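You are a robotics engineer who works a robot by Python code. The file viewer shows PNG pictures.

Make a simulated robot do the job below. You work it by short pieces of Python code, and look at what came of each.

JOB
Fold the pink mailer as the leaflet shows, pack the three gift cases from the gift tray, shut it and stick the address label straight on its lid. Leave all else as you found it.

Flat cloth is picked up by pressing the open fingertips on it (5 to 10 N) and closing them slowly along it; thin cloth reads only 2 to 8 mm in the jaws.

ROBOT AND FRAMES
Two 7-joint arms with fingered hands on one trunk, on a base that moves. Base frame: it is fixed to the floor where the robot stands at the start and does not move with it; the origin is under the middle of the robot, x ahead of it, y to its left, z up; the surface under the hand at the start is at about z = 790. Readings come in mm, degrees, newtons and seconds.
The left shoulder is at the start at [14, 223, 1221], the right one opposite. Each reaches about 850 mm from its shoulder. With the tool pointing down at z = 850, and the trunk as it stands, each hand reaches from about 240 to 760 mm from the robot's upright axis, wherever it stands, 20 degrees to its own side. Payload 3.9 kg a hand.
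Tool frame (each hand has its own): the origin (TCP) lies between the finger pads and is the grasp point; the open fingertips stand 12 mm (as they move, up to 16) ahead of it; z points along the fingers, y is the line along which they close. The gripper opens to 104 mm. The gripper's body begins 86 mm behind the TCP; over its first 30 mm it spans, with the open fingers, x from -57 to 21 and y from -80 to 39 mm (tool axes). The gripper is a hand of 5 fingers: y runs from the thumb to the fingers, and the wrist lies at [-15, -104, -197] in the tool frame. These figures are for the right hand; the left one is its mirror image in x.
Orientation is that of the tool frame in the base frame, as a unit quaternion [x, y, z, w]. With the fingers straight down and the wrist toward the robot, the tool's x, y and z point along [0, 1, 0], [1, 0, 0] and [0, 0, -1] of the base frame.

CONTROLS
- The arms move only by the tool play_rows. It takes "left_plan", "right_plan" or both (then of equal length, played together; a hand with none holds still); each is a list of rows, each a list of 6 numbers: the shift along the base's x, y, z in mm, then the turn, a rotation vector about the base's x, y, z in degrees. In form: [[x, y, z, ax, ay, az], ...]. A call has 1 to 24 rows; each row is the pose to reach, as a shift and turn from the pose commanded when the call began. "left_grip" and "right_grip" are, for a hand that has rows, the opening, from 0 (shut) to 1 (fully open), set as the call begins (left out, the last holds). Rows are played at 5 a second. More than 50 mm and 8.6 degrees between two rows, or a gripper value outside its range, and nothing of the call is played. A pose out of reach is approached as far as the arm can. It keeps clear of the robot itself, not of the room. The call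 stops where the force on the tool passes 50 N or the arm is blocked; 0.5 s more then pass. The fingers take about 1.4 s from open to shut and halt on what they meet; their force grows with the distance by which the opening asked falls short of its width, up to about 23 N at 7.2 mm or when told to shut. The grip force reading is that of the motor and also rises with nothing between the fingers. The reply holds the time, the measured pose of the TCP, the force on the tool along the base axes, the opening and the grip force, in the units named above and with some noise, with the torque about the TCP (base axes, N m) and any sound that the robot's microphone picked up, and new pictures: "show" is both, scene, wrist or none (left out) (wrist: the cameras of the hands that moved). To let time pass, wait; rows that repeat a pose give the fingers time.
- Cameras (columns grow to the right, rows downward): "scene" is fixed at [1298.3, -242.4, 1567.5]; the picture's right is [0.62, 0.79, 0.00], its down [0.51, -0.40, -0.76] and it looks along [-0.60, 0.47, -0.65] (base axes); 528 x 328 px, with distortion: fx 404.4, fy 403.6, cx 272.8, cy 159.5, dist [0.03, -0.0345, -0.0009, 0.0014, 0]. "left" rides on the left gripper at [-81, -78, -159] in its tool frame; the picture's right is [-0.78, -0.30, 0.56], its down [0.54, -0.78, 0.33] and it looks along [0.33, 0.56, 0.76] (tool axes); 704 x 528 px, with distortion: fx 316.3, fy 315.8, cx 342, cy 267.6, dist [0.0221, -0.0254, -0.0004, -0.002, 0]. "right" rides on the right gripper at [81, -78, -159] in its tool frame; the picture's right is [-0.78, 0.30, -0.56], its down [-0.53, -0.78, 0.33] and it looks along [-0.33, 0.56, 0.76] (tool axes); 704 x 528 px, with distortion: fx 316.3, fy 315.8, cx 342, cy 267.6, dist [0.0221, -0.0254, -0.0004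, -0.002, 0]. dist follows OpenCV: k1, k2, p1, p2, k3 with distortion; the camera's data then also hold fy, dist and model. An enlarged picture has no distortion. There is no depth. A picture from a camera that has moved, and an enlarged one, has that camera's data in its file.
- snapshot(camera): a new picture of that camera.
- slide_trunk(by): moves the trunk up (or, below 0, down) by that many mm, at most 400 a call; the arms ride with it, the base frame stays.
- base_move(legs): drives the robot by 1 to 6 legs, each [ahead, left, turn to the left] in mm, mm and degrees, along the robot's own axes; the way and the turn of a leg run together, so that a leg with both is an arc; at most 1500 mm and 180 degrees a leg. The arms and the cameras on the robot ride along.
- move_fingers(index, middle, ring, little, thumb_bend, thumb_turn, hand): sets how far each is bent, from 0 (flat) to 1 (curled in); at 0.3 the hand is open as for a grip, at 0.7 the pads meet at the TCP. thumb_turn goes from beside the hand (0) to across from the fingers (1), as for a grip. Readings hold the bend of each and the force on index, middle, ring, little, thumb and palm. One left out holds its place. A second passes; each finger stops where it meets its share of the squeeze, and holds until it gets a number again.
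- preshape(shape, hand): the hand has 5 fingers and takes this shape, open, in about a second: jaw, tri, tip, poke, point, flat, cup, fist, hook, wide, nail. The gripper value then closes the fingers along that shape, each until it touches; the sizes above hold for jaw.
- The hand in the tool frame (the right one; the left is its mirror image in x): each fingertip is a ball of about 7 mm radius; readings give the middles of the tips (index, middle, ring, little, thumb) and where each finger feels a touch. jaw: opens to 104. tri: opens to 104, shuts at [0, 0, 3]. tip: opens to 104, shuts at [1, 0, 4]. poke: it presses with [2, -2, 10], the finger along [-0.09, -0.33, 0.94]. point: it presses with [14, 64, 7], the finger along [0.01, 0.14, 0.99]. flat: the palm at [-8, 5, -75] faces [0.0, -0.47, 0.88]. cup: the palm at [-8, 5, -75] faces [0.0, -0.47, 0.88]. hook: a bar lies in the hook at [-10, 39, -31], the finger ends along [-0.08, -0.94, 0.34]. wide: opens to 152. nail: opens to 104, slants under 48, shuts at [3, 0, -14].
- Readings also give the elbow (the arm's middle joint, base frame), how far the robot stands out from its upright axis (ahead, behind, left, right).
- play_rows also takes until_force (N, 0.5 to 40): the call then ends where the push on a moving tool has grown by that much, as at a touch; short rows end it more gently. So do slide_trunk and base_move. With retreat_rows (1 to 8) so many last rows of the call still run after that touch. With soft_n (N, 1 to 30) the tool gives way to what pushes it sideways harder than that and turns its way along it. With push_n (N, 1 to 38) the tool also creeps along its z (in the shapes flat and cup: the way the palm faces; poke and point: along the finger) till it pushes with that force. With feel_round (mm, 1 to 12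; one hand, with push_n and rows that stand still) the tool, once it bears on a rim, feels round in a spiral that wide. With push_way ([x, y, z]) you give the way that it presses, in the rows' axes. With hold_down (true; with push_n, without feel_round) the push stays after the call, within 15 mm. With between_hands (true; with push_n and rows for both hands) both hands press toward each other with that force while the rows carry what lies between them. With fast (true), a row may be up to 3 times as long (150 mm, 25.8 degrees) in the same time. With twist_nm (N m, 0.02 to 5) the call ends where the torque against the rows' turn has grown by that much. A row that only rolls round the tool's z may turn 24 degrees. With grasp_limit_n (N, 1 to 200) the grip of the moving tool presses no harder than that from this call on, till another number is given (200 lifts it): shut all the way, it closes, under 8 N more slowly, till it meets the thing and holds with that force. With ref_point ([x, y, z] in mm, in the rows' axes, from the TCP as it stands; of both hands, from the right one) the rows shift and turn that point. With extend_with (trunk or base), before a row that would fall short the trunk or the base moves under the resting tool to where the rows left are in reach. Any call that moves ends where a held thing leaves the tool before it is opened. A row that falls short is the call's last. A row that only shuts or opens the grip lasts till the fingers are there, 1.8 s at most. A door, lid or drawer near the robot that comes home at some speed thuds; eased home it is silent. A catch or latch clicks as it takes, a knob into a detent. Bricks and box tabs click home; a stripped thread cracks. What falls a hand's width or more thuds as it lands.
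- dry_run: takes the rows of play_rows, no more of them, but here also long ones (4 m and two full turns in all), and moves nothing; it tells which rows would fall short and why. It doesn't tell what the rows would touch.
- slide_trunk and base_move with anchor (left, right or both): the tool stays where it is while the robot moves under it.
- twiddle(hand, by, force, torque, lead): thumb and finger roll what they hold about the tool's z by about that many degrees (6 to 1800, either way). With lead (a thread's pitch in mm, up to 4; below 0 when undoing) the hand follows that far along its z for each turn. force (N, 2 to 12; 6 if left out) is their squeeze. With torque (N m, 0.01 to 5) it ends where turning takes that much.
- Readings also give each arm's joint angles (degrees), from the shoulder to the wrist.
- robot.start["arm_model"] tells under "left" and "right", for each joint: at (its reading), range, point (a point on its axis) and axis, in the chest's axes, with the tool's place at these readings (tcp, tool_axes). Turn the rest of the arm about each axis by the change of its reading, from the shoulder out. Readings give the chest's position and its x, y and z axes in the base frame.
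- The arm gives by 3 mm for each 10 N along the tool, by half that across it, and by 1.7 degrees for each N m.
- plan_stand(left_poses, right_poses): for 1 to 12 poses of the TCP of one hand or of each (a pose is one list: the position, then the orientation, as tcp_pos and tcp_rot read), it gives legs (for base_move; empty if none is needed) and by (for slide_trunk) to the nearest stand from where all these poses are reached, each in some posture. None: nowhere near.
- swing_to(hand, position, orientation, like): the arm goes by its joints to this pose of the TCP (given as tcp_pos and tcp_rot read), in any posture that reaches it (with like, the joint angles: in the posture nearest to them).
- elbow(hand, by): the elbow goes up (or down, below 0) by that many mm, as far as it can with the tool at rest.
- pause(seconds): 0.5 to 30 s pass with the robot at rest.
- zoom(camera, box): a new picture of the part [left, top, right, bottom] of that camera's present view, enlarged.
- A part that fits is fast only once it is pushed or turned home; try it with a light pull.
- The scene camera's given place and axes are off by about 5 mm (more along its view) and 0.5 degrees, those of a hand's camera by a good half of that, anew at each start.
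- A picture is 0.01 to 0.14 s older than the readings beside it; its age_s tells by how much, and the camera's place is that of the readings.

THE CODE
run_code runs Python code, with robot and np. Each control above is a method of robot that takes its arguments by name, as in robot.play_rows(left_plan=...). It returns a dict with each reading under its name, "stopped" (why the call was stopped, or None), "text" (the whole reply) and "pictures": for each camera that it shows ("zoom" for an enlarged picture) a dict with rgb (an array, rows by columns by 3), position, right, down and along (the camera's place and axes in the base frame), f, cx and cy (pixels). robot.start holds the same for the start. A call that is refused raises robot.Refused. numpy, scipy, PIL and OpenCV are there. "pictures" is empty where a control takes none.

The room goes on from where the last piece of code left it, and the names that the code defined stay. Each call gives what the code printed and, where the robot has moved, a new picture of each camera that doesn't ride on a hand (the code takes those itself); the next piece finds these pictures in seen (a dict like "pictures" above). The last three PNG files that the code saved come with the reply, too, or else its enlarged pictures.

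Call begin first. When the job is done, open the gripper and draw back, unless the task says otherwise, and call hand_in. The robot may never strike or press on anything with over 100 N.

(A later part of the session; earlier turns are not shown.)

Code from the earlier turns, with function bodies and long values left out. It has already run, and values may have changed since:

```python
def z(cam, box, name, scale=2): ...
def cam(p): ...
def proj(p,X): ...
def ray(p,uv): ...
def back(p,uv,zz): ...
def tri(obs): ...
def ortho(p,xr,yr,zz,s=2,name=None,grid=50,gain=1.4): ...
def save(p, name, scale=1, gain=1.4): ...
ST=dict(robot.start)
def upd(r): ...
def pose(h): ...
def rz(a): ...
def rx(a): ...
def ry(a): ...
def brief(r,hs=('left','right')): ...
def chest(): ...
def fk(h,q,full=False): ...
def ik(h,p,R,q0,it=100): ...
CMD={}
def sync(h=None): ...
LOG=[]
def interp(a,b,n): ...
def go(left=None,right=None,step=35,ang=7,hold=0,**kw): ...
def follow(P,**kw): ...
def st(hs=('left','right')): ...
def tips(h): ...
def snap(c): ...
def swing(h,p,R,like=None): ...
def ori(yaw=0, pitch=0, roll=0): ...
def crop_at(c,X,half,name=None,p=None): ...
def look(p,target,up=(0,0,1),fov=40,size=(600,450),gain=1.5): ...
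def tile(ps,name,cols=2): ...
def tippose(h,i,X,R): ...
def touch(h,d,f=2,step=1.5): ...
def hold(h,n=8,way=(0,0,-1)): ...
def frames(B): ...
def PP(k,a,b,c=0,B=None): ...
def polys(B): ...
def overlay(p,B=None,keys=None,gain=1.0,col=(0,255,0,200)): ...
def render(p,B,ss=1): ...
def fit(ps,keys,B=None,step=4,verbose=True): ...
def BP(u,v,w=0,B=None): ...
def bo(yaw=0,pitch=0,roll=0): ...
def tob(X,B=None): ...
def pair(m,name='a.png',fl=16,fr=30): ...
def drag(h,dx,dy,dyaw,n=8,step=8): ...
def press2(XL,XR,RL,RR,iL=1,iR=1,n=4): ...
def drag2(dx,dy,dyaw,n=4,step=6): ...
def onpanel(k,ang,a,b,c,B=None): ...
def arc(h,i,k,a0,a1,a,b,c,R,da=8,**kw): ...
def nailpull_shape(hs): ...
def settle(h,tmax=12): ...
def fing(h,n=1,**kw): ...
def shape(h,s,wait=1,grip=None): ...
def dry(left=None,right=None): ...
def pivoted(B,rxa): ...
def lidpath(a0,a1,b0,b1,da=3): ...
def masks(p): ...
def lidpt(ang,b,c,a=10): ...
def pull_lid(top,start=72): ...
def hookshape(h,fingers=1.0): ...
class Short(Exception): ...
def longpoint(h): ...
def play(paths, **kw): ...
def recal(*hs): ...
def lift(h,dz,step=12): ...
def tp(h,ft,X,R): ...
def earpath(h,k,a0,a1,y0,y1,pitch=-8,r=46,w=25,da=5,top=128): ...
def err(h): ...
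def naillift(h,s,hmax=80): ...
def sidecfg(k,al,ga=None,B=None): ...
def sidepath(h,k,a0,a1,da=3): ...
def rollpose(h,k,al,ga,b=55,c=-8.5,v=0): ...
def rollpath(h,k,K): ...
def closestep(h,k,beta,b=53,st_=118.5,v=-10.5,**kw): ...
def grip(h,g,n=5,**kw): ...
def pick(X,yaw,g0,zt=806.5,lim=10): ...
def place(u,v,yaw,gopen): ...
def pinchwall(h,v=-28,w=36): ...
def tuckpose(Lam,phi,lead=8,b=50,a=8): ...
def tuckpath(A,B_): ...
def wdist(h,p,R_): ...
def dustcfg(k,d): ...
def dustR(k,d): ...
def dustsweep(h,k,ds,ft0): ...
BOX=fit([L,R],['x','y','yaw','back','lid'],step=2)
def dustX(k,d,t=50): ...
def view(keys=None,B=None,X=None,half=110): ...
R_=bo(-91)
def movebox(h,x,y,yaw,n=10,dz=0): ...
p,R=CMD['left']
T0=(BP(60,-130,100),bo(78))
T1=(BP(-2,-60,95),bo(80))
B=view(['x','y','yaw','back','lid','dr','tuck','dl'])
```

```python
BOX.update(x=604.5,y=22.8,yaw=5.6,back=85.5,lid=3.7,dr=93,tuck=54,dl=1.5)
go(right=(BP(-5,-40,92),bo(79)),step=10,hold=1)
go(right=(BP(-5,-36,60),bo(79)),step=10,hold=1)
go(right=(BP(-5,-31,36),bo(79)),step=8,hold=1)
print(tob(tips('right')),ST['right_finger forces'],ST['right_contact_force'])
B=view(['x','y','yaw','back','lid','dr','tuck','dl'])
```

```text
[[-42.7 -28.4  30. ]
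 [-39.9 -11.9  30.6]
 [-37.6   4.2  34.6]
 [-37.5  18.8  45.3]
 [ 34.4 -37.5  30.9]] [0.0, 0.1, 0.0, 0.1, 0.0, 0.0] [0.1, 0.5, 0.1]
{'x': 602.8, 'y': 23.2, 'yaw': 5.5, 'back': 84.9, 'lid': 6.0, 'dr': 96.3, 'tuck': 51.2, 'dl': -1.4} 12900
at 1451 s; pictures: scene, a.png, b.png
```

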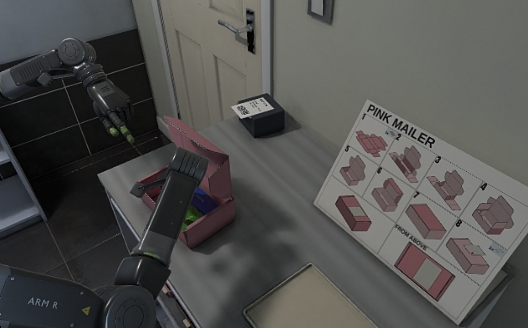

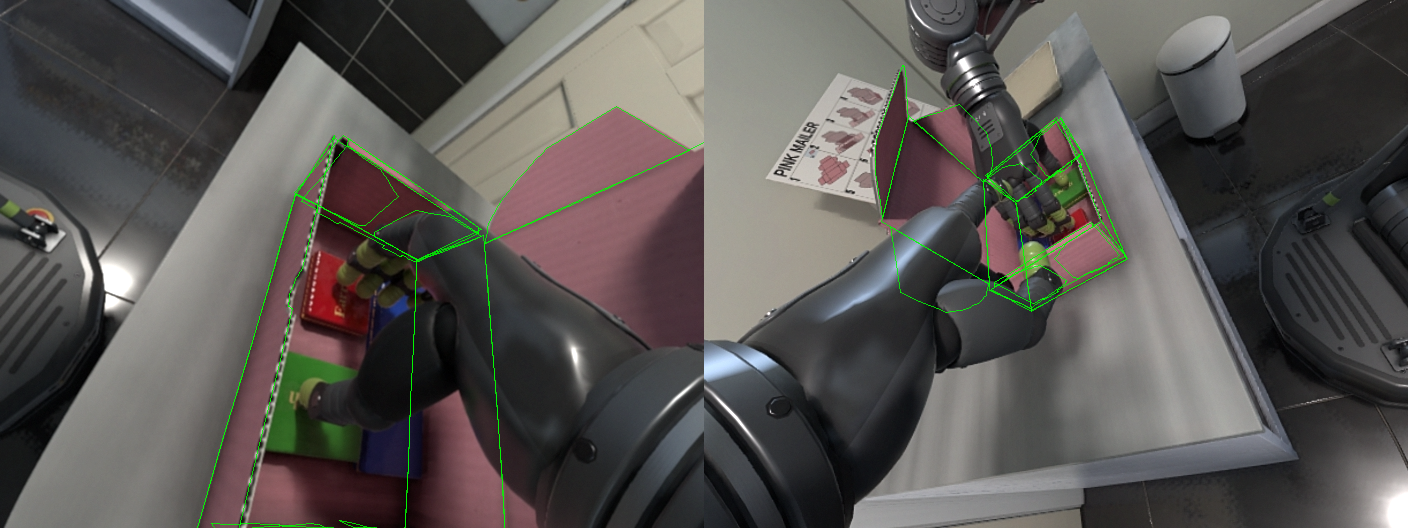

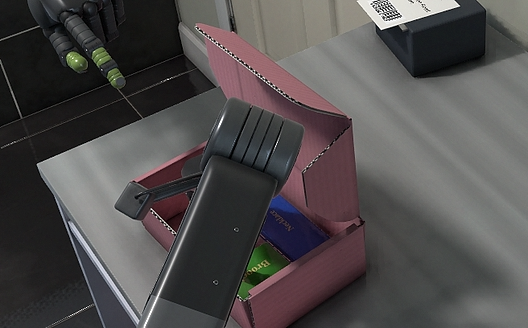

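```python
touch('right',[0,0,-14],f=3,step=1.5); hold('right',18)
print(tob(tips('right')),ST['right_finger forces'],ST['right_contact_force'])
ftl=np.array(ST['left_fingertips'][0])
T0=tp('left',ftl,dustX('dl',0,t=100),dustR('dl',0))
T1=tp('left',ftl,dustX('dl',-15,t=85),dustR('dl',0))
T2=tp('left',ftl,dustX('dl',-18,t=50),dustR('dl',0))
print(tob(tips('left')),tob(dustX('dl',-15,t=85)),tob(dustX('dl',-18,t=50)),wdist('left',*T1),wdist('left',*T2))
print(dry(left=[T0,T1,T2]))
```

```text
[[-45.8 -27.9  22.6]
 [-42.2 -12.2  23.2]
 [-40.8   4.8  27.5]
 [-40.8  19.3  38.3]
 [ 31.1 -37.1  24.1]] [0.5, 4.4, 0.0, 0.0, 13.9, 0.0] [0.2, -2.3, 18.8]
[[-136.4  -44.6  174. ]
 [-243.5  -31.   192.5]
 [-248.7  -16.1  197.7]
 [-250.4   -4.1  202. ]
 [-200.2  -55.6  168.4]] [-177.4   90.4  138.4] [-142.4   83.7  137.8] 601.3604815153975 587.7216688954666
every row is in reach
left fingertips at the last pose, as now bent (base frame): [[455.0, 92.0, 930.0], [346.0, 107.0, 941.0], [341.0, 122.0, 946.0], [340.0, 134.0, 950.0], [391.0, 82.0, 920.0]]
None
at 1454 s; pictures: scene
```

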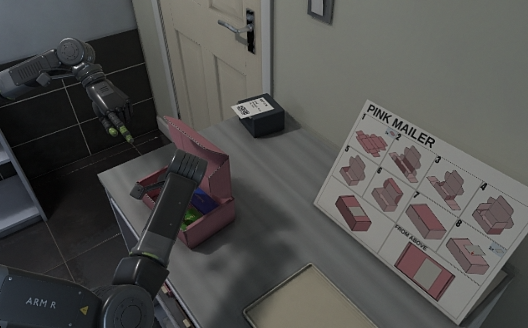

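```python
go(left=tp('left',ftl,BP(-200,-20,150),dustR('dl',0)))
go(left=T1,hold=1); recal('left')
go(left=T2,step=10,hold=1)
print(tob(tips('left'))[0],ST['left_finger forces'])
DK=np.array([[-25,86,4],[0,86,4],[15,89,5],[40,90,9],[60,89.5,9],[90,88,5],[124,85.5,0],[140,85,0]],float)
ftl=dustsweep('left','dl',[-5,5,15,25,35,45,55],ftl)
B=view(['x','y','yaw','back','lid','dl'],dustcfg('dl',50))
print(ST['right_contact_force'],ST['right_finger forces'])
```

```text
[-143.7   83.1  138.3] [0.1, 0.1, 0.0, 0.0, 0.1, 0.0]
-5 [-149.2   84.3  136.1] [-146.6   84.9  135.8] 0.0 [0.3, 0.7, 0.1]
5 [-150.4   73.8  137. ] [-148.1   73.5  136. ] 0.8 [-0.5, 0.6, -0.1]
15 [-147.2   59.5  140. ] [-148.    59.1  135.5] 0.8 [-0.9, -0.3, -0.3]
25 [-149.8   51.7  134.1] [-146.4   47.7  134.2] 1.5 [-0.7, 1.2, 1.2]
35 [-144.    34.9  133.4] [-143.3   36.7  132.3] 2.0 [-0.3, 0.7, 1.2]
45 [-141.9   27.1  129.5] [-138.9   28.1  130.7] 2.2 [-1.6, 0.4, -0.6]
55 [-134.6   22.4  129.6] [-133.1   22.   129.8] 2.2 [-1.2, 1.7, -0.2]
{'x': 603.7, 'y': 22.8, 'yaw': 5.4, 'back': 88.3, 'lid': 9.8, 'dl': 50.7} 10230
[1.1, 0.2, 17.5] [0.1, 6.3, 0.0, 0.0, 11.4, 0.0]
at 1471 s; pictures: scene, a.png, b.png
```

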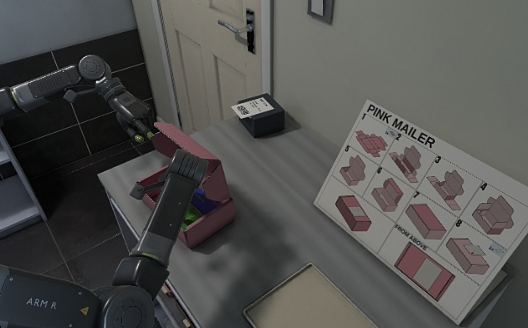

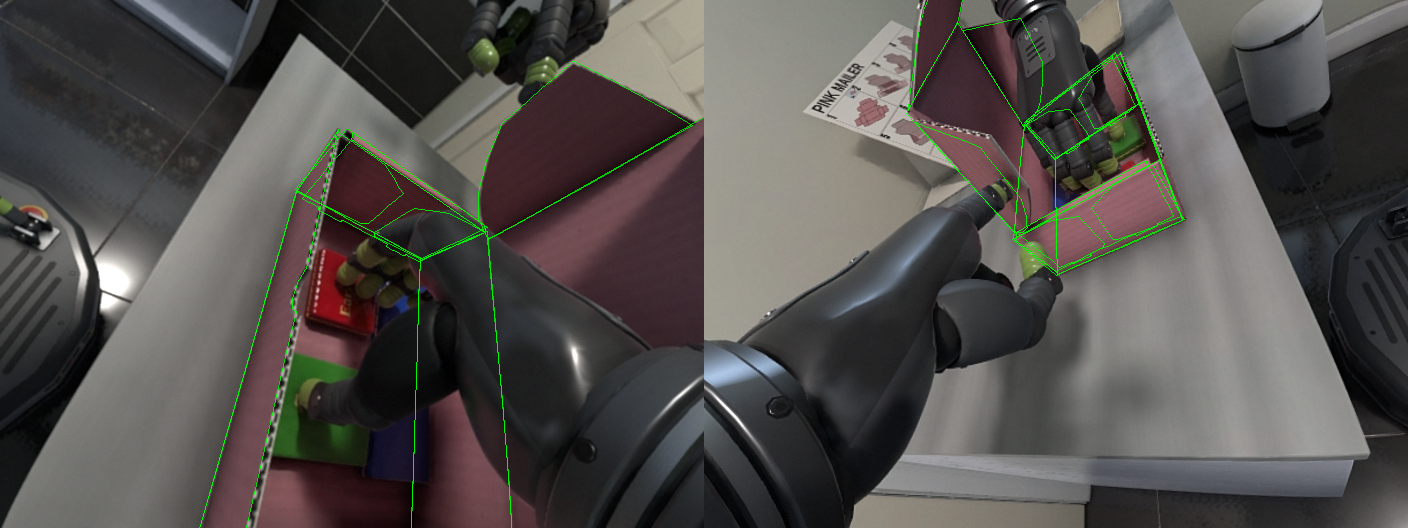

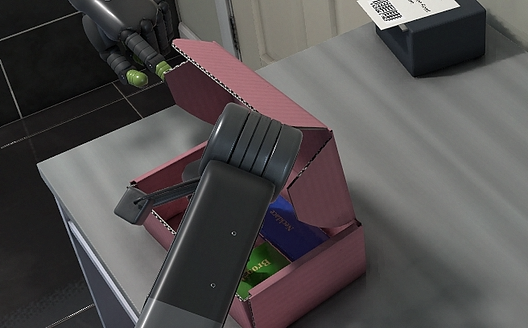

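```python
ftl=dustsweep('left','dl',[65,75,85,93,101,108,115],ftl)
B=view(['x','y','yaw','back','lid','dl','dr'],dustcfg('dl',115))
print(ST['right_contact_force'],ST['right_finger forces'])
```

```text
65 [-126.6   21.3  132.4] [-126.3   18.   129.9] 2.1 [-1.5, 1.2, -0.1]
75 [-118.8   15.6  135. ] [-118.7   16.2  131. ] 1.6 [-1.3, 0.7, 1.2]
85 [-111.6   13.4  131.3] [-110.3   15.9  132.5] 1.6 [-2.1, -0.3, -0.2]
93 [-106.    15.5  129.7] [-103.4   16.9  133.8] 1.4 [-1.8, -0.3, 0.4]
101 [-100.1   20.   136.2] [-96.3  19.3 135.4] 1.7 [-1.2, -0.9, 0.1]
108 [-91.6  19.7 136.6] [-90.1  22.3 136.7] 1.7 [-0.6, -1.4, -0.4]
115 [-85.6  24.5 137.8] [-84.1  26.  137.9] 1.5 [-2.4, -0.6, 0.2]
{'x': 605.1, 'y': 22.5, 'yaw': 4.6, 'back': 86.6, 'lid': 1.8, 'dl': 116.2, 'dr': 94.3} 9861
[0.1, -0.1, 17.0] [0.0, 5.1, 0.1, 0.0, 12.5, 0.1]
at 1480 s; pictures: scene, a.png, b.png
```

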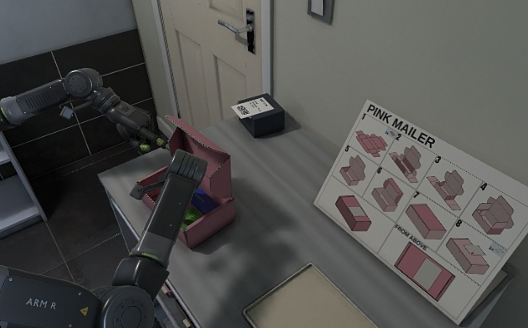

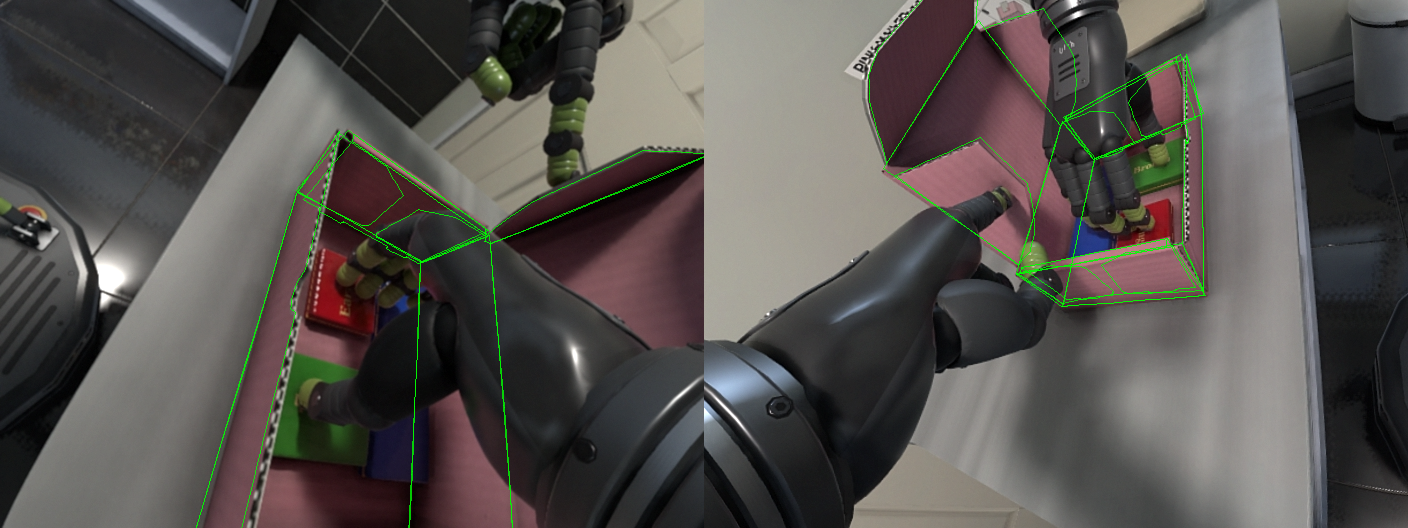

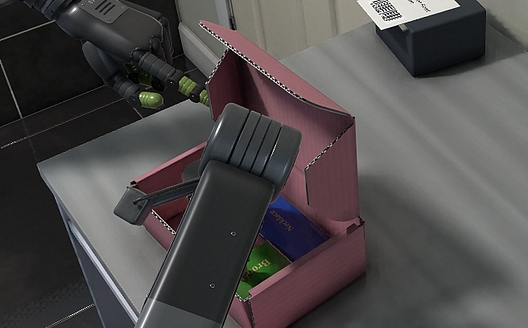

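```python
ftl=dustsweep('left','dl',[119,122],ftl)
B=view(['back','lid','dl'],dustcfg('dl',122))
R_=CMD['left'][1]
go(left=tp('left',ftl,BP(-100,24,137),R_),step=4,hold=1)
go(left=tp('left',ftl,BP(-135,20,137),R_),step=6,hold=2)
B=view(['x','y','yaw','back','lid','dl','dr','tuck'],dict(dustcfg('dl',88),back=86,lid=3))
```

```text
119 [-83.4  28.4 138.2] [-80.7  28.5 138.5] 1.4 [-0.3, -1.2, -1.0]
122 [-81.1  28.6 138.5] [-78.2  30.5 139. ] 1.7 [-1.1, -0.9, 0.0]
{'back': 84.8, 'lid': 2.2, 'dl': 123.7} 10611
{'x': 605.5, 'y': 22.5, 'yaw': 5.1, 'back': 85.8, 'lid': 3.1, 'dl': 88.5, 'dr': 94.1, 'tuck': 55.3} 9320
at 1486 s; pictures: scene, a.png, b.png
```

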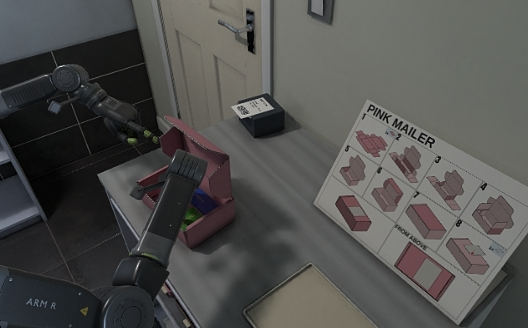

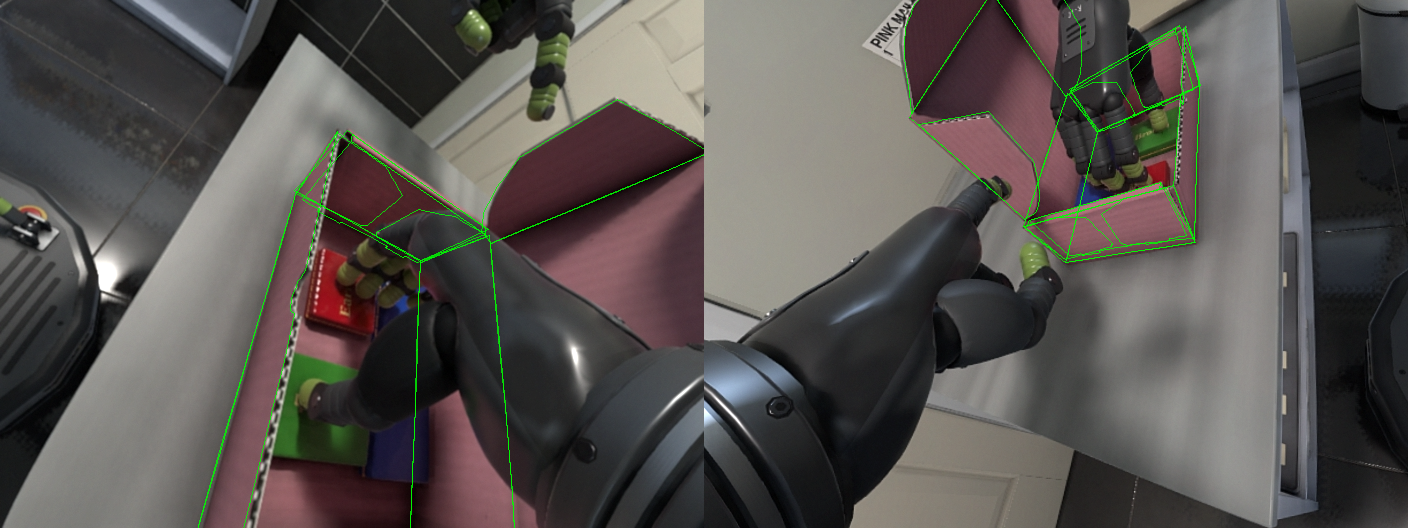

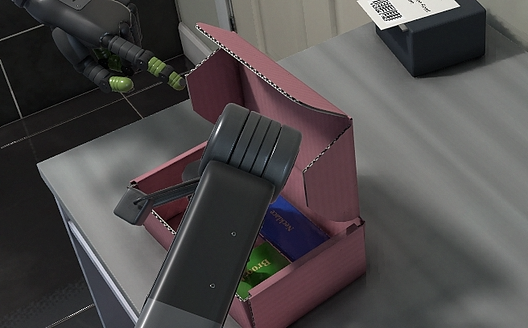

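```python
BOX.update(x=605,y=22.6,yaw=5.2,back=85.8,lid=3.1,dl=88.5,dr=93,tuck=55)
go(left=(CMD['left'][0]+[-50,-20,20],None),hold=1)
lift('right',20,step=5)
go(right=(BP(-5,-36,62),bo(79)),step=10)
go(right=(BP(-5,-42,94),bo(79)),step=10)
go(right=(BP(0,-80,98),bo(79)),step=15)
go(right=(BP(60,-135,110),bo(79)))
go(right=(BP(190,-90,130),bo(85)),hold=1); recal('right','left')
shape('left','point'); shape('right','point')
print(ST['left_fingertips'],ST['right_fingertips'])
B=view(['x','y','yaw','back','lid','dl','dr','tuck'])
st()
```

```text
[[-14.4, 62.4, 0.2], [9.8, -6.3, -57.1], [25.0, -9.6, -62.8], [37.1, -9.7, -67.2], [-18.1, 31.1, -27.4]] [[13.8, 62.3, 0.4], [-9.5, -7.1, -56.7], [-25.3, -10.7, -63.0], [-37.5, -9.2, -67.2], [18.8, 31.6, -26.4]]
{'x': 603.8, 'y': 23.8, 'yaw': 5.7, 'back': 85.5, 'lid': 3.2, 'dl': 89.1, 'dr': 93.7, 'tuck': 54.0} 6682
left: p=[339.1 -31.5 904.9] ypr=[-54.9  11.9  -0.4] F=[0.4 0.  1.1] op=96.0 ff=[0.0, 0.0, 0.0, 0.1, 0.0, 0.0] q=[  8  52  -6 108  84 -64 -39] elb=[ 130 -387 1021]
right: p=[799.1 -50.4 920. ] ypr=[90.2  0.   0. ] F=[0.1 0.2 0.8] op=0.3 ff=[0.0, 0.0, 0.0, 0.0, 0.0, 0.1] q=[ 32  39 -24 104  82 -93 -53] elb=[1030 -285 1006]
at 1505 s; pictures: scene, a.png, b.png
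```

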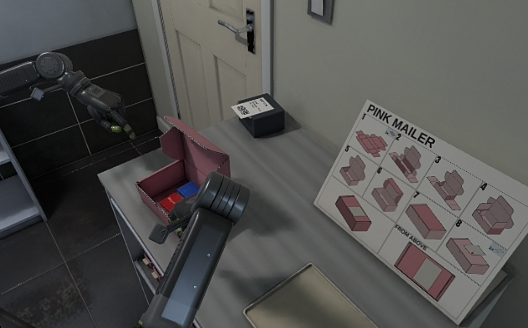

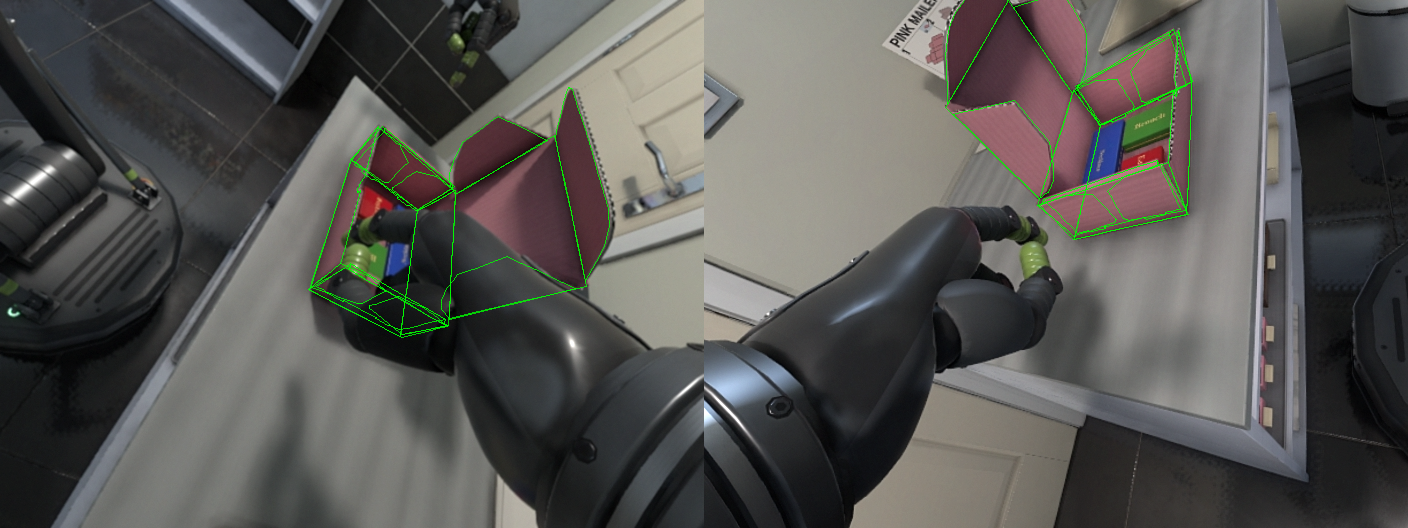

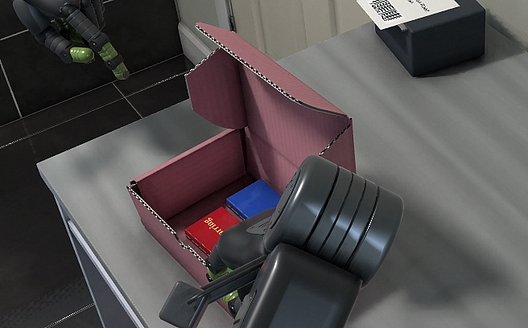

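```python
BOX.update(x=604.3,y=23.2,yaw=5.5,back=85.5,lid=3.2,dl=89,dr=93.5,tuck=54)
fl=np.array(ST['left_fingertips'][0]); fr=np.array(ST['right_fingertips'][0])
RL=bo(-85,-2); RR=bo(80,-2)
go(left=tp('left',fl,BP(-135,-5,110),RL),right=tp('right',fr,BP(125,-10,110),RR),hold=1)
go(left=tp('left',fl,BP(-106,-3,88),RL),right=tp('right',fr,BP(105.5,-5,88),RR),step=12,hold=2); recal('left','right')
go(left=tp('left',fl,BP(-106,-3,85),RL),right=tp('right',fr,BP(105.5,-5,85),RR),step=12,hold=2)
print(tob(tips('left'))[0],tob(tips('right'))[0])
pl=snap('left'); pr=snap('right')
a=crop_at('left',BP(-105,0,70),110); b=crop_at('right',BP(105,0,70),110)
c=crop_at('left',BP(105,0,70),90); d=crop_at('right',BP(-105,0,70),90)
tile([overlay(x,gain=1.5,col=(0,255,0,110)) for x in (a,b,c,d)],'a.png')
```

```text
[-104.3   -2.3   83.5] [105.6  -5.6  87.1]
at 1511 s; pictures: scene, a.png
```

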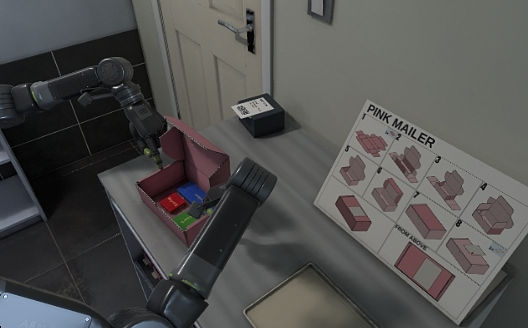

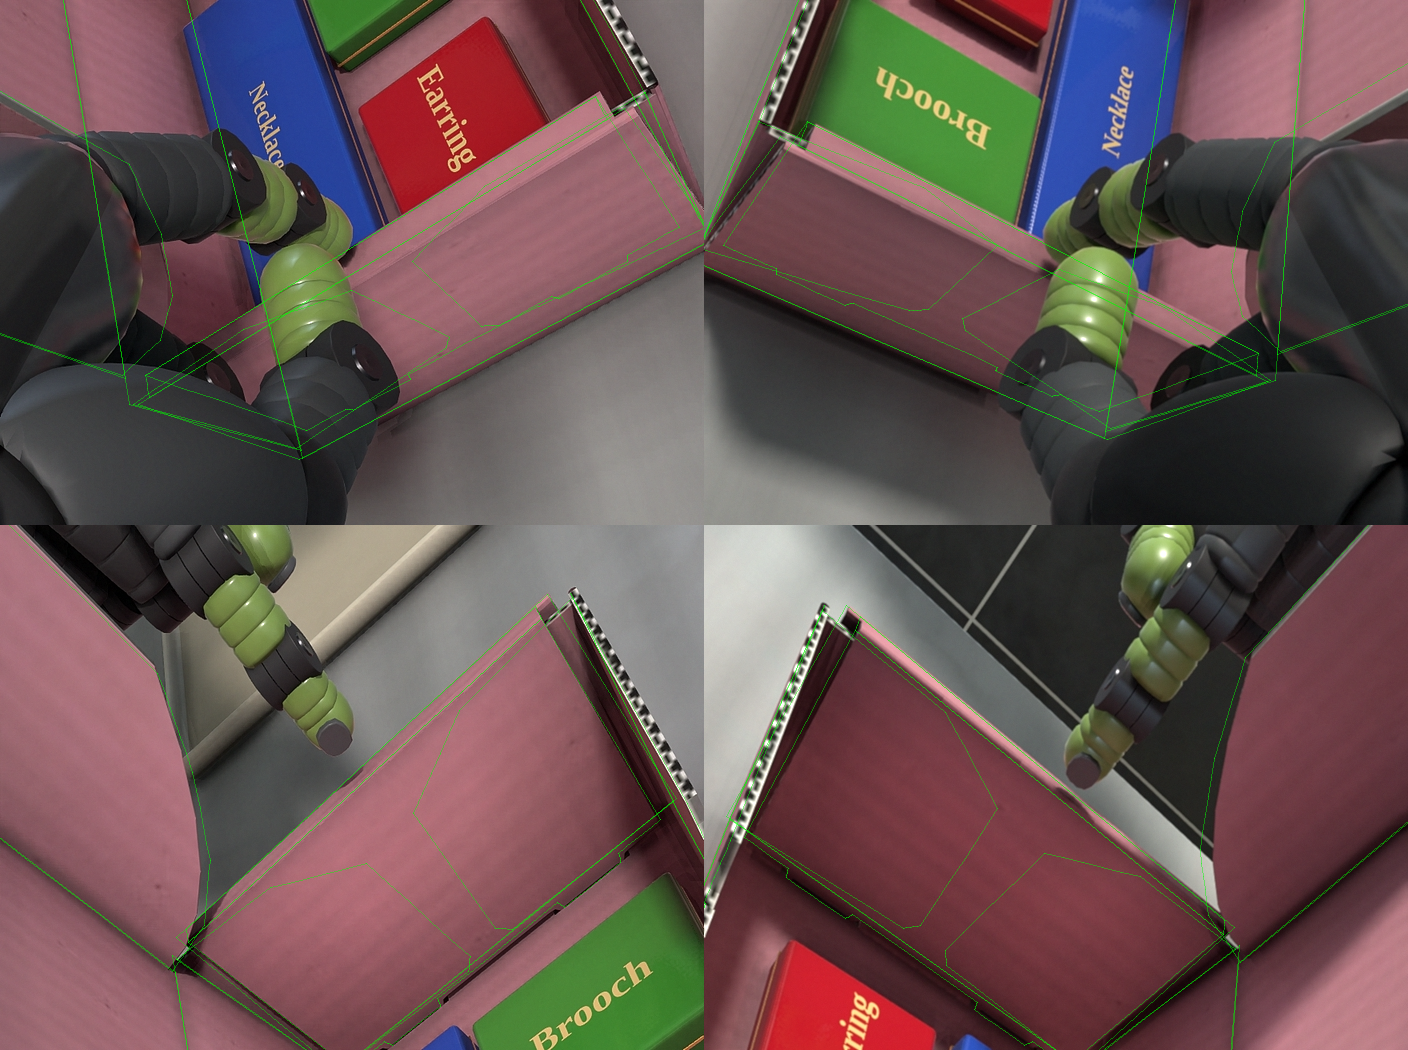

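```python
go(left=tp('left',fl,BP(-107,-3,84),RL),step=3,hold=2)
touch('left',[0,0,-10],f=3,step=1); print(tob(tips('left'))[0],ST['left_contact_force'])
touch('right',[0,0,-12],f=3,step=1); print(tob(tips('right'))[0],ST['right_contact_force'])
r=play({'right':[CMD['right']]*8},push_n=18,push_way=[0,0,-1]); print(tob(tips('right'))[0],ST['right_contact_force'],ST['right_finger forces'])
lift('right',25,step=5)
r=play({'left':[CMD['left']]*8},push_n=20,push_way=[0,0,-1],hold_down=True); print(tob(tips('left'))[0],ST['left_contact_force'],ST['left_finger forces'])
go(right=(BP(200,-110,160),bo(50)),hold=1)
B=view(['x','y','yaw','back','lid','dl','dr','tuck'])
```

```text
[-106.1   -2.    77.9] [-0.6, -0.2, 2.1]
[104.5  -6.4  77.8] [0.6, -0.5, 1.5]
[104.4  -6.1  75.3] [3.1, -1.9, 17.0] [18.2, 0.0, 0.0, 0.0, 0.0, 0.0]
  >> heard: click, click
[-105.    -1.    74.8] [-4.5, -1.4, 19.8] [20.8, 0.1, 0.0, 0.1, 0.0, 0.1]
{'x': 604.9, 'y': 23.2, 'yaw': 5.8, 'back': 85.5, 'lid': 3.8, 'dl': 90.2, 'dr': 92.2, 'tuck': 55.4} 8603
at 1529 s; pictures: scene, a.png, b.png
```

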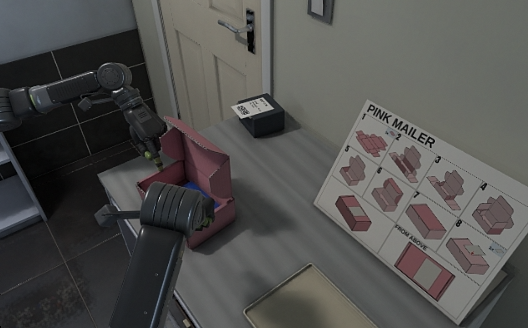

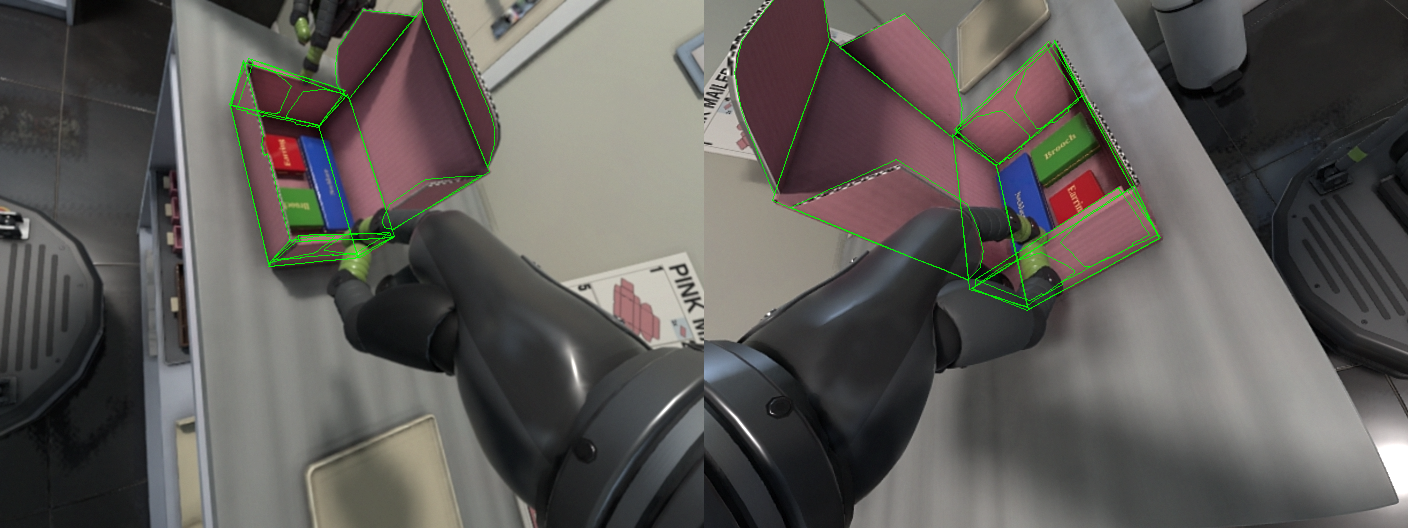

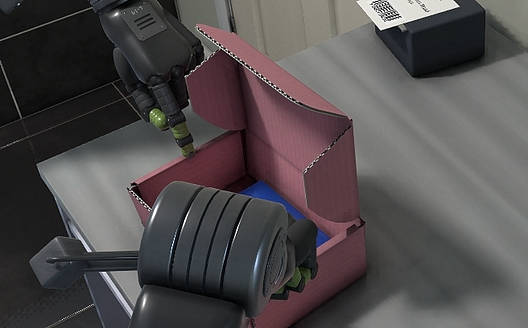

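```python
BOX.update(x=604.6,y=23.2,yaw=5.7,back=85.5,lid=3.6,dl=90,dr=92.5,tuck=55)
p,R=CMD['left']; U=BP(1,0,0)-BP(0,0,0)
r=play({'left':[(p-U*1.0,R),(p-U*2,R),(p-U*2,R),(p-U*2,R)]},push_n=20,push_way=[0,0,-1],hold_down=True); print(tob(tips('left'))[0],ST['left_contact_force'])
shape('right','jaw',grip=0.8); print(ST['right_fingertips'])
fth=np.array(ST['right_fingertips'][4])
def lidcfg(L,phi,back=None):
    back=BOX['back'] if back is None else back
    return dict(BOX,back=back,lid=L+90-back,tuck=phi)
def cpitch(L): return float(np.interp(L,[0,30,62,90],[8,18,34,34]))
def closepose(L,phi,b,back=None,off=8.5,a=-5,pitch=None):
    X=PP('tuck',a,b,-off,lidcfg(L,phi,back)); return tp('right',fth,X,bo(0,cpitch(L) if pitch is None else pitch))
def broll(L,phi): return 53-7*np.radians((L+phi-cpitch(L))-(54-8))
CP=[(-1,55),(10,62),(20,68),(30,74),(40,81),(48,89),(55,96),(60,98),(66,97)]
for L,phi in CP:
    b=broll(L,phi); T=closepose(L,phi,b); c=lidcfg(L,phi)
    fi=T[0]+T[1].apply(np.array(ST['right_fingertips'][1]))
    o,e1,e2,n=frames(c)['lid']
    print(L,phi,round(b,1),'E',tob(PP('tuck',0,65,0,c)),'th',tob(PP('tuck',0,b,-8.5,c)),'finger s,gap',round((fi-o)@e2),round(-(fi-o)@n-8.5),round(wdist('right',*T)))
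T0=closepose(-1,55,53,off=35)
print(dry(right=[(BP(60,-60,300),bo(10,15)),T0]+[closepose(L,phi,broll(L,phi)) for L,phi in CP]))
```

```text
[-105.7   -2.3   75.6] [-1.6, -1.1, 20.7]
[[5.9, 49.7, 3.4], [-11.9, 48.3, 3.5], [-27.0, 50.3, 0.3], [-42.2, 48.8, -14.6], [-0.2, -50.1, 3.2]]
-1 55 53.0 E [ -0.   22.4 238. ] th [ -0.   37.1 237.8] finger s,gap 183 50 472
10 62 51.2 E [ -0.  -11.9 217.9] th [  0.    3.9 221.7] finger s,gap 165 49 432
20 68 49.7 E [  0.  -37.1 194.2] th [ -0.  -21.4 202.1] finger s,gap 148 47 401
30 74 48.1 E [ -0.  -55.9 166.5] th [ -0.  -41.5 178.8] finger s,gap 132 44 379
40 81 46.6 E [ -0.  -67.2 135.7] th [ -0.  -55.9 152.4] finger s,gap 118 41 364
48 89 45.2 E [ -0.  -69.  108.9] th [ -0.  -61.7 129.2] finger s,gap 105 38 362
55 96 43.9 E [ -0.  -66.1  87.1] th [ -0.  -63.3 109.7] finger s,gap 94 36 367
60 98 43.3 E [ -0.  -65.1  74. ] th [  0.  -64.9  97.3] finger s,gap 88 35 371
66 97 42.9 E [  0.  -66.   59.9] th [  0.  -67.6  83.6] finger s,gap 82 31 376
every row is in reach
right fingertips at the last pose, as now bent (base frame): [[592.0, 37.0, 930.0], [609.0, 39.0, 930.0], [625.0, 39.0, 934.0], [641.0, 32.0, 946.0], [606.0, -44.0, 876.0]]
None
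at 1534 s; pictures: scene
```

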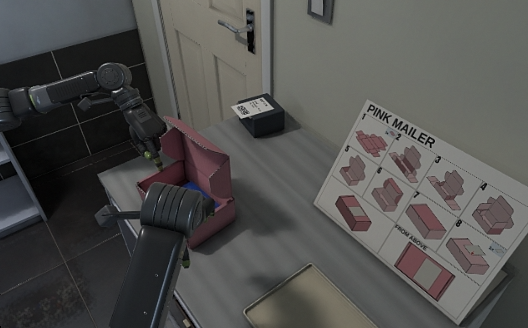

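```python
go(right=(BP(170,-110,290),bo(35,10)))
go(right=(BP(30,20,300),bo(5,10)))
go(right=T0,hold=1); recal('right')
T1=closepose(-1,55,53,off=16)
go(right=T1,step=6,hold=1)
print(tob(tips('right')),ST['right_finger forces']); st()
B=view(['x','y','yaw','back','lid','dl','dr','tuck'],X=BP(0,30,140),half=120)
```

```text
[[-10.6 140.  258.9]
 [  7.2 138.6 258.6]
 [ 22.3 140.1 262.1]
 [ 37.4 136.5 276.7]
 [ -4.6  41.2 245.1]] [0.0, 0.0, 0.0, 0.0, 0.0, 0.1]
left: p=[437.4  14.3 865.2] ypr=[-79.6   1.2   0.2] F=[ 0.6 -0.3 19.1] op=96.1 ff=[20.0, 0.1, 0.0, 0.0, 0.1, 0.0] q=[ 35  35 -32  90  76 -80 -52] elb=[ 207 -264 1005]
right: p=[ 590.9  112.6 1046.8] ypr=[ 5.6  8.  -0.2] F=[ 0.1 -0.2 -0.3] op=81.6 ff=[0.0, 0.0, 0.0, 0.0, 0.0, 0.1] q=[ 67   9 -57  91  25 -92  52] elb=[ 868 -133 1098]
{'x': 604.5, 'y': 23.9, 'yaw': 6.7, 'back': 85.9, 'lid': 3.6, 'dl': 92.6, 'dr': 88.9, 'tuck': 53.7} 7904
at 1542 s; pictures: scene, a.png, b.png
```

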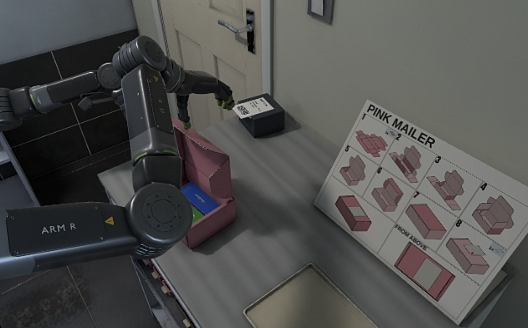

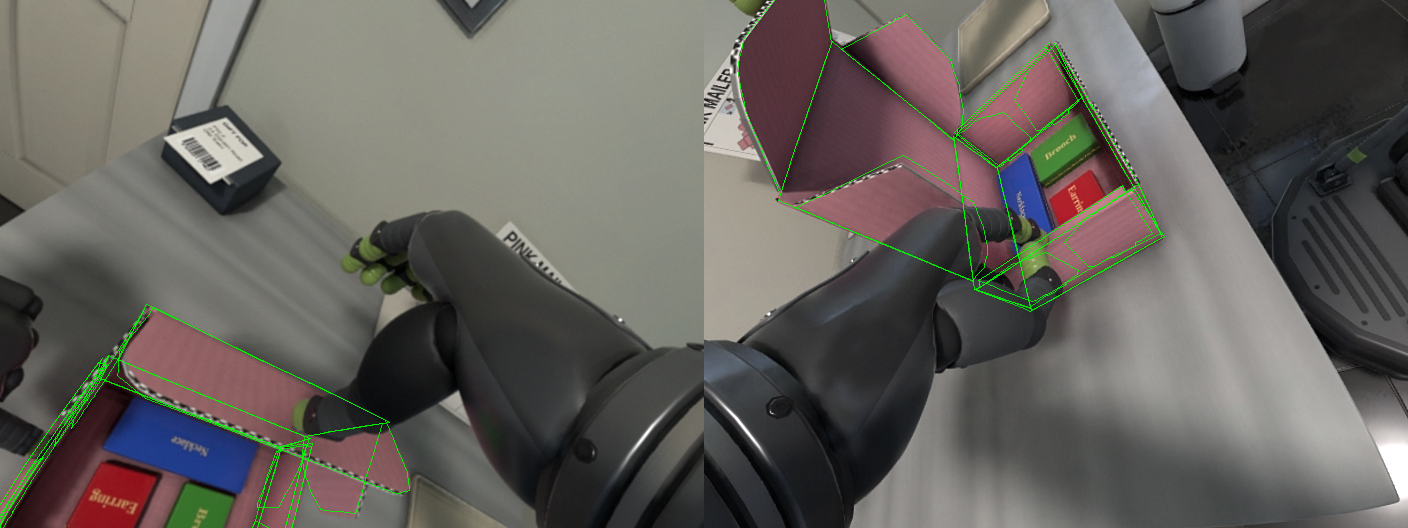

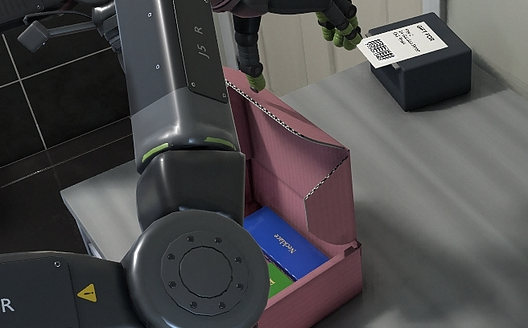

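```python
LABPICS=[snap('right')]
BOX.update(x=604.5,y=23.5,yaw=6.0)
CPa=np.array(CP,float)
def phiof(L): return float(np.interp(L,CPa[:,0],CPa[:,1]))
def backof(L): return 85.5
def closerun(L0,L1,step=1.5,db=0):
    Ls=np.linspace(L0,L1,int(np.ceil(abs(L1-L0)/step))+1)[1:]
    P=[closepose(L,phiof(L),broll(L,phiof(L))+db,back=backof(L)) for L in Ls]
    r=follow({'right':P+[P[-1]]*2})
    print('thumb',tob(tips('right'))[4],ST['right_finger forces'],ST['right_contact_force'],'left',tob(tips('left'))[0],ST['left_contact_force'])
def thumbb(B):
    o,e1,e2,n=frames(B)['tuck']; X=tips('right')[4]; print('b',round((X-o)@e2,1),'off',round(-(X-o)@n,1),'E',tob(PP('tuck',0,65,0,B)),'Lam',B['back']+B['lid']-90)
go(right=closepose(-1,55,53),step=3)
closerun(-1,22)
B=view(['back','lid','dl','dr','tuck'],B=lidcfg(22,phiof(22)),X=BP(0,30,120),half=120); thumbb(B)
```

```text
thumb [ -3.4 -28.1 197.7] [0.0, 0.0, 0.1, 0.1, 1.5, 0.1] [0.9, 0.2, 2.1] left [-105.1   -0.7   75.3] [-1.4, -0.8, 19.2]
{'back': 85.3, 'lid': 26.3, 'dl': 92.8, 'dr': 91.1, 'tuck': 69.5} 10717
b 52.7 off 8.1 E [  0.  -40.3 189.3] Lam 21.599999999999994
at 1547 s; pictures: scene, a.png, b.png
```

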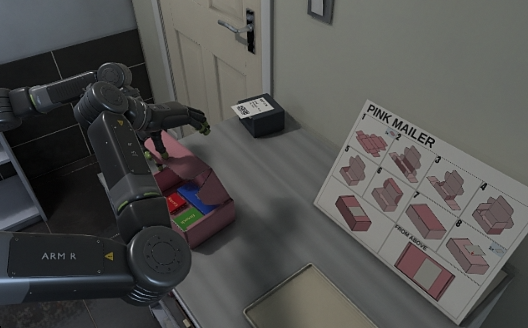

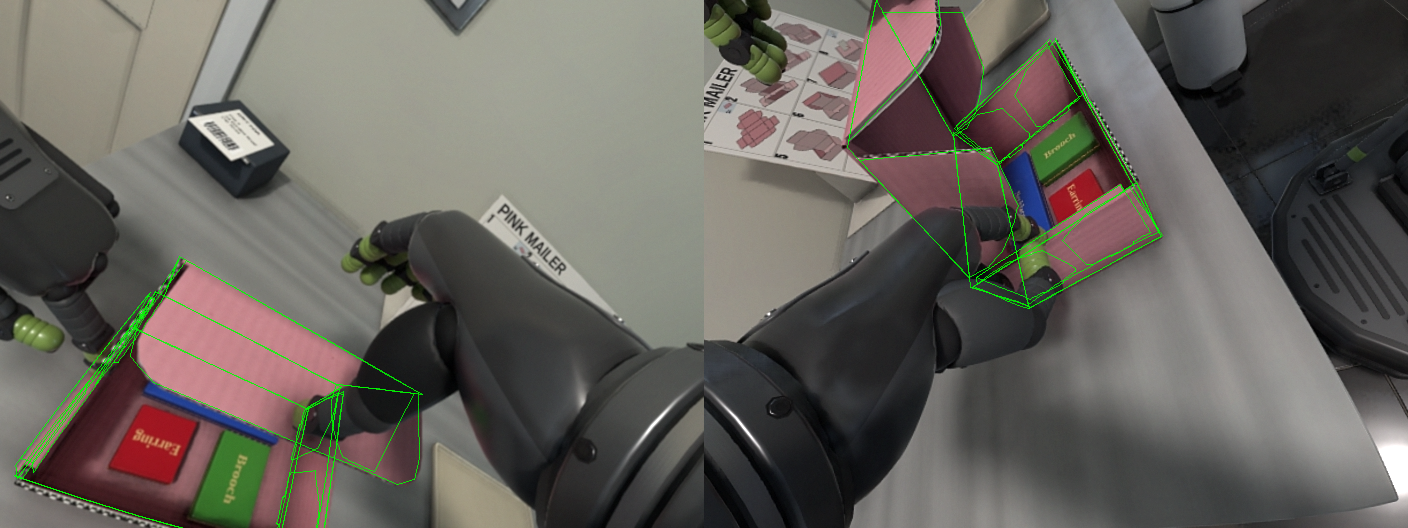

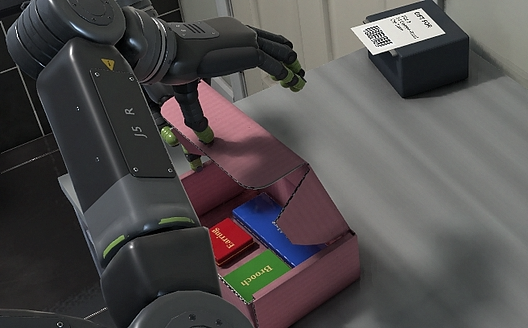

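```python
LABPICS.append(snap('right'))
closerun(22,42,db=1.5)
B=view(['back','lid','dl','dr','tuck'],B=lidcfg(42,phiof(42)),X=BP(0,10,100),half=100); thumbb(B)
```

```text
thumb [ -4.1 -60.4 146.8] [0.4, 0.3, 0.0, 0.0, 0.0, 0.1] [0.3, 1.0, 0.9] left [-106.7   -1.    74.8] [-0.4, 0.2, 20.1]
{'back': 93.6, 'lid': 15.3, 'dl': 105.6, 'dr': 14.3, 'tuck': 110.5} 13689
b 91.8 off 15.8 E [  0.  -29.7 151.5] Lam 18.89999999999999
at 1550 s; pictures: scene, a.png, b.png
```

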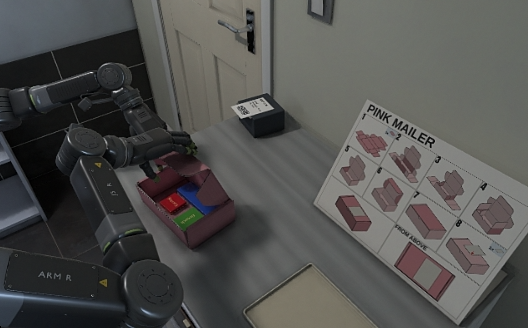

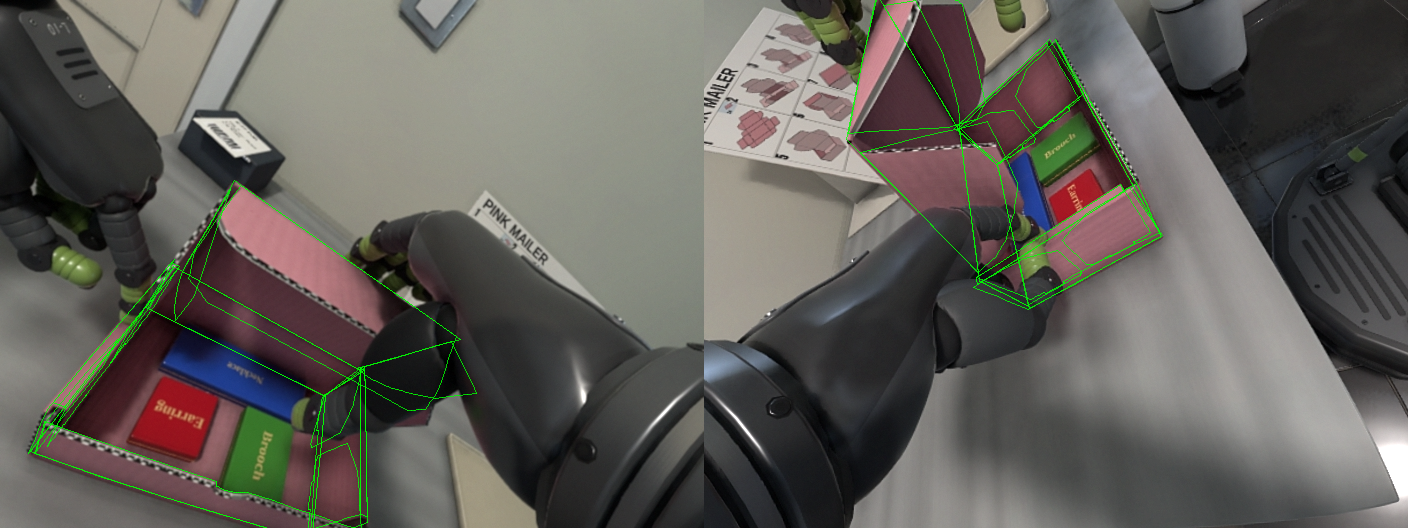

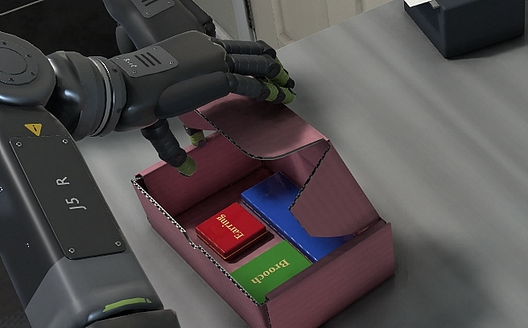

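```python
pr=snap('right'); pl=snap('left'); ps=snap('scene')
B=fit([ps,pr,pl],['back','lid','tuck'],B=lidcfg(20,58))
a=crop_at('right',BP(-100,5,100),110); b=crop_at('left',BP(-100,5,90),110)
c=crop_at('right',BP(-10,-50,150),110); d=crop_at('left',BP(100,30,80),110)
tile([overlay(x,B,gain=1.6,col=(0,255,0,70)) for x in (a,b,c,d)],'a.png')
print(LOG[-1])
```

```text
{'back': 90.9, 'lid': 18.9, 'tuck': 60.7} 12200
time_s: 1550.2
left_tcp_pos: [435.3, 13.8, 865.3]
left_tcp_rot: [0.639, 0.769, 0.009, 0.005]
left_contact_force: [-0.4, 0.2, 20.1]
left_mean force: [-0.6, -0.53, 20.4]
left_still pressing with: 20
left_moment: [-0.03, -1.32, -0.03]
left_opening: 96.0
left_finger_force: 0.2
left_shape: point
left_bend: [0.29, 1.0, 1.0, 1.0, 0.99, 0.87]
left_finger forces: [20.0, 0.0, 0.0, 0.0, 0.1, 0.0]
left_fingertips: [[-14.0, 61.7, 0.2], [9.8, -6.3, -57.1], [25.0, -9.6, -62.8], [37.1, -9.7, -67.2], [-18.1, 31.1, -27.4]]
left_touch: [[-14.2, 62.8, 3.2], -, -, -, -]
left_joint angles: [35.2, 35.3, -31.9, 89.9, 76.2, -79.3, -52.3]
left_elbow: [206.1, -266.5, 1006.1]
right_tcp_pos: [601.8, 7.2, 961.5]
right_tcp_rot: [-0.052, 0.977, 0.207, -0.011]
right_contact_force: [0.3, 1.0, 0.9]
right_mean force: [0.4, 0.73, 0.72]
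right_moment: [0.0, -0.02, 0.02]
right_opening: 82.6
right_finger_force: 0.1
right_shape: jaw
right_bend: [0.38, 0.38, 0.38, 0.39, 0.39, 0.98]
right_finger forces: [0.4, 0.3, 0.0, 0.0, 0.0, 0.1]
right_fingertips: [[5.9, 49.7, 3.4], [-11.9, 48.3, 3.5], [-27.0, 50.3, 0.3], [-42.2, 48.8, -14.6], [-0.2, -50.1, 3.2]]
right_touch: [[6.2, 42.9, -0.1], -, -, -, -]
right_joint angles: [49.7, 19.8, -73.0, 118.8, -4.2, -91.1, 70.4]
right_elbow: [928.1, -197.9, 1020.2]
right joints allow a turn about the tool's z of: [50.0, -260.0]
trunk travel left (down, up): [-334.0, 57.0]
robot x, y, heading: [606.1, -449.0, 89.6]
stands out: [526.0, 346.0, 483.0, 381.0]
chest position: [609.7, -475.1, 1220.2]
chest axes: [[0.0065, 0.9999, -0.012], [-1.0, 0.0065, -0.0005], [-0.0004, 0.012, 0.9999]]
at 1550 s; pictures: a.png
```

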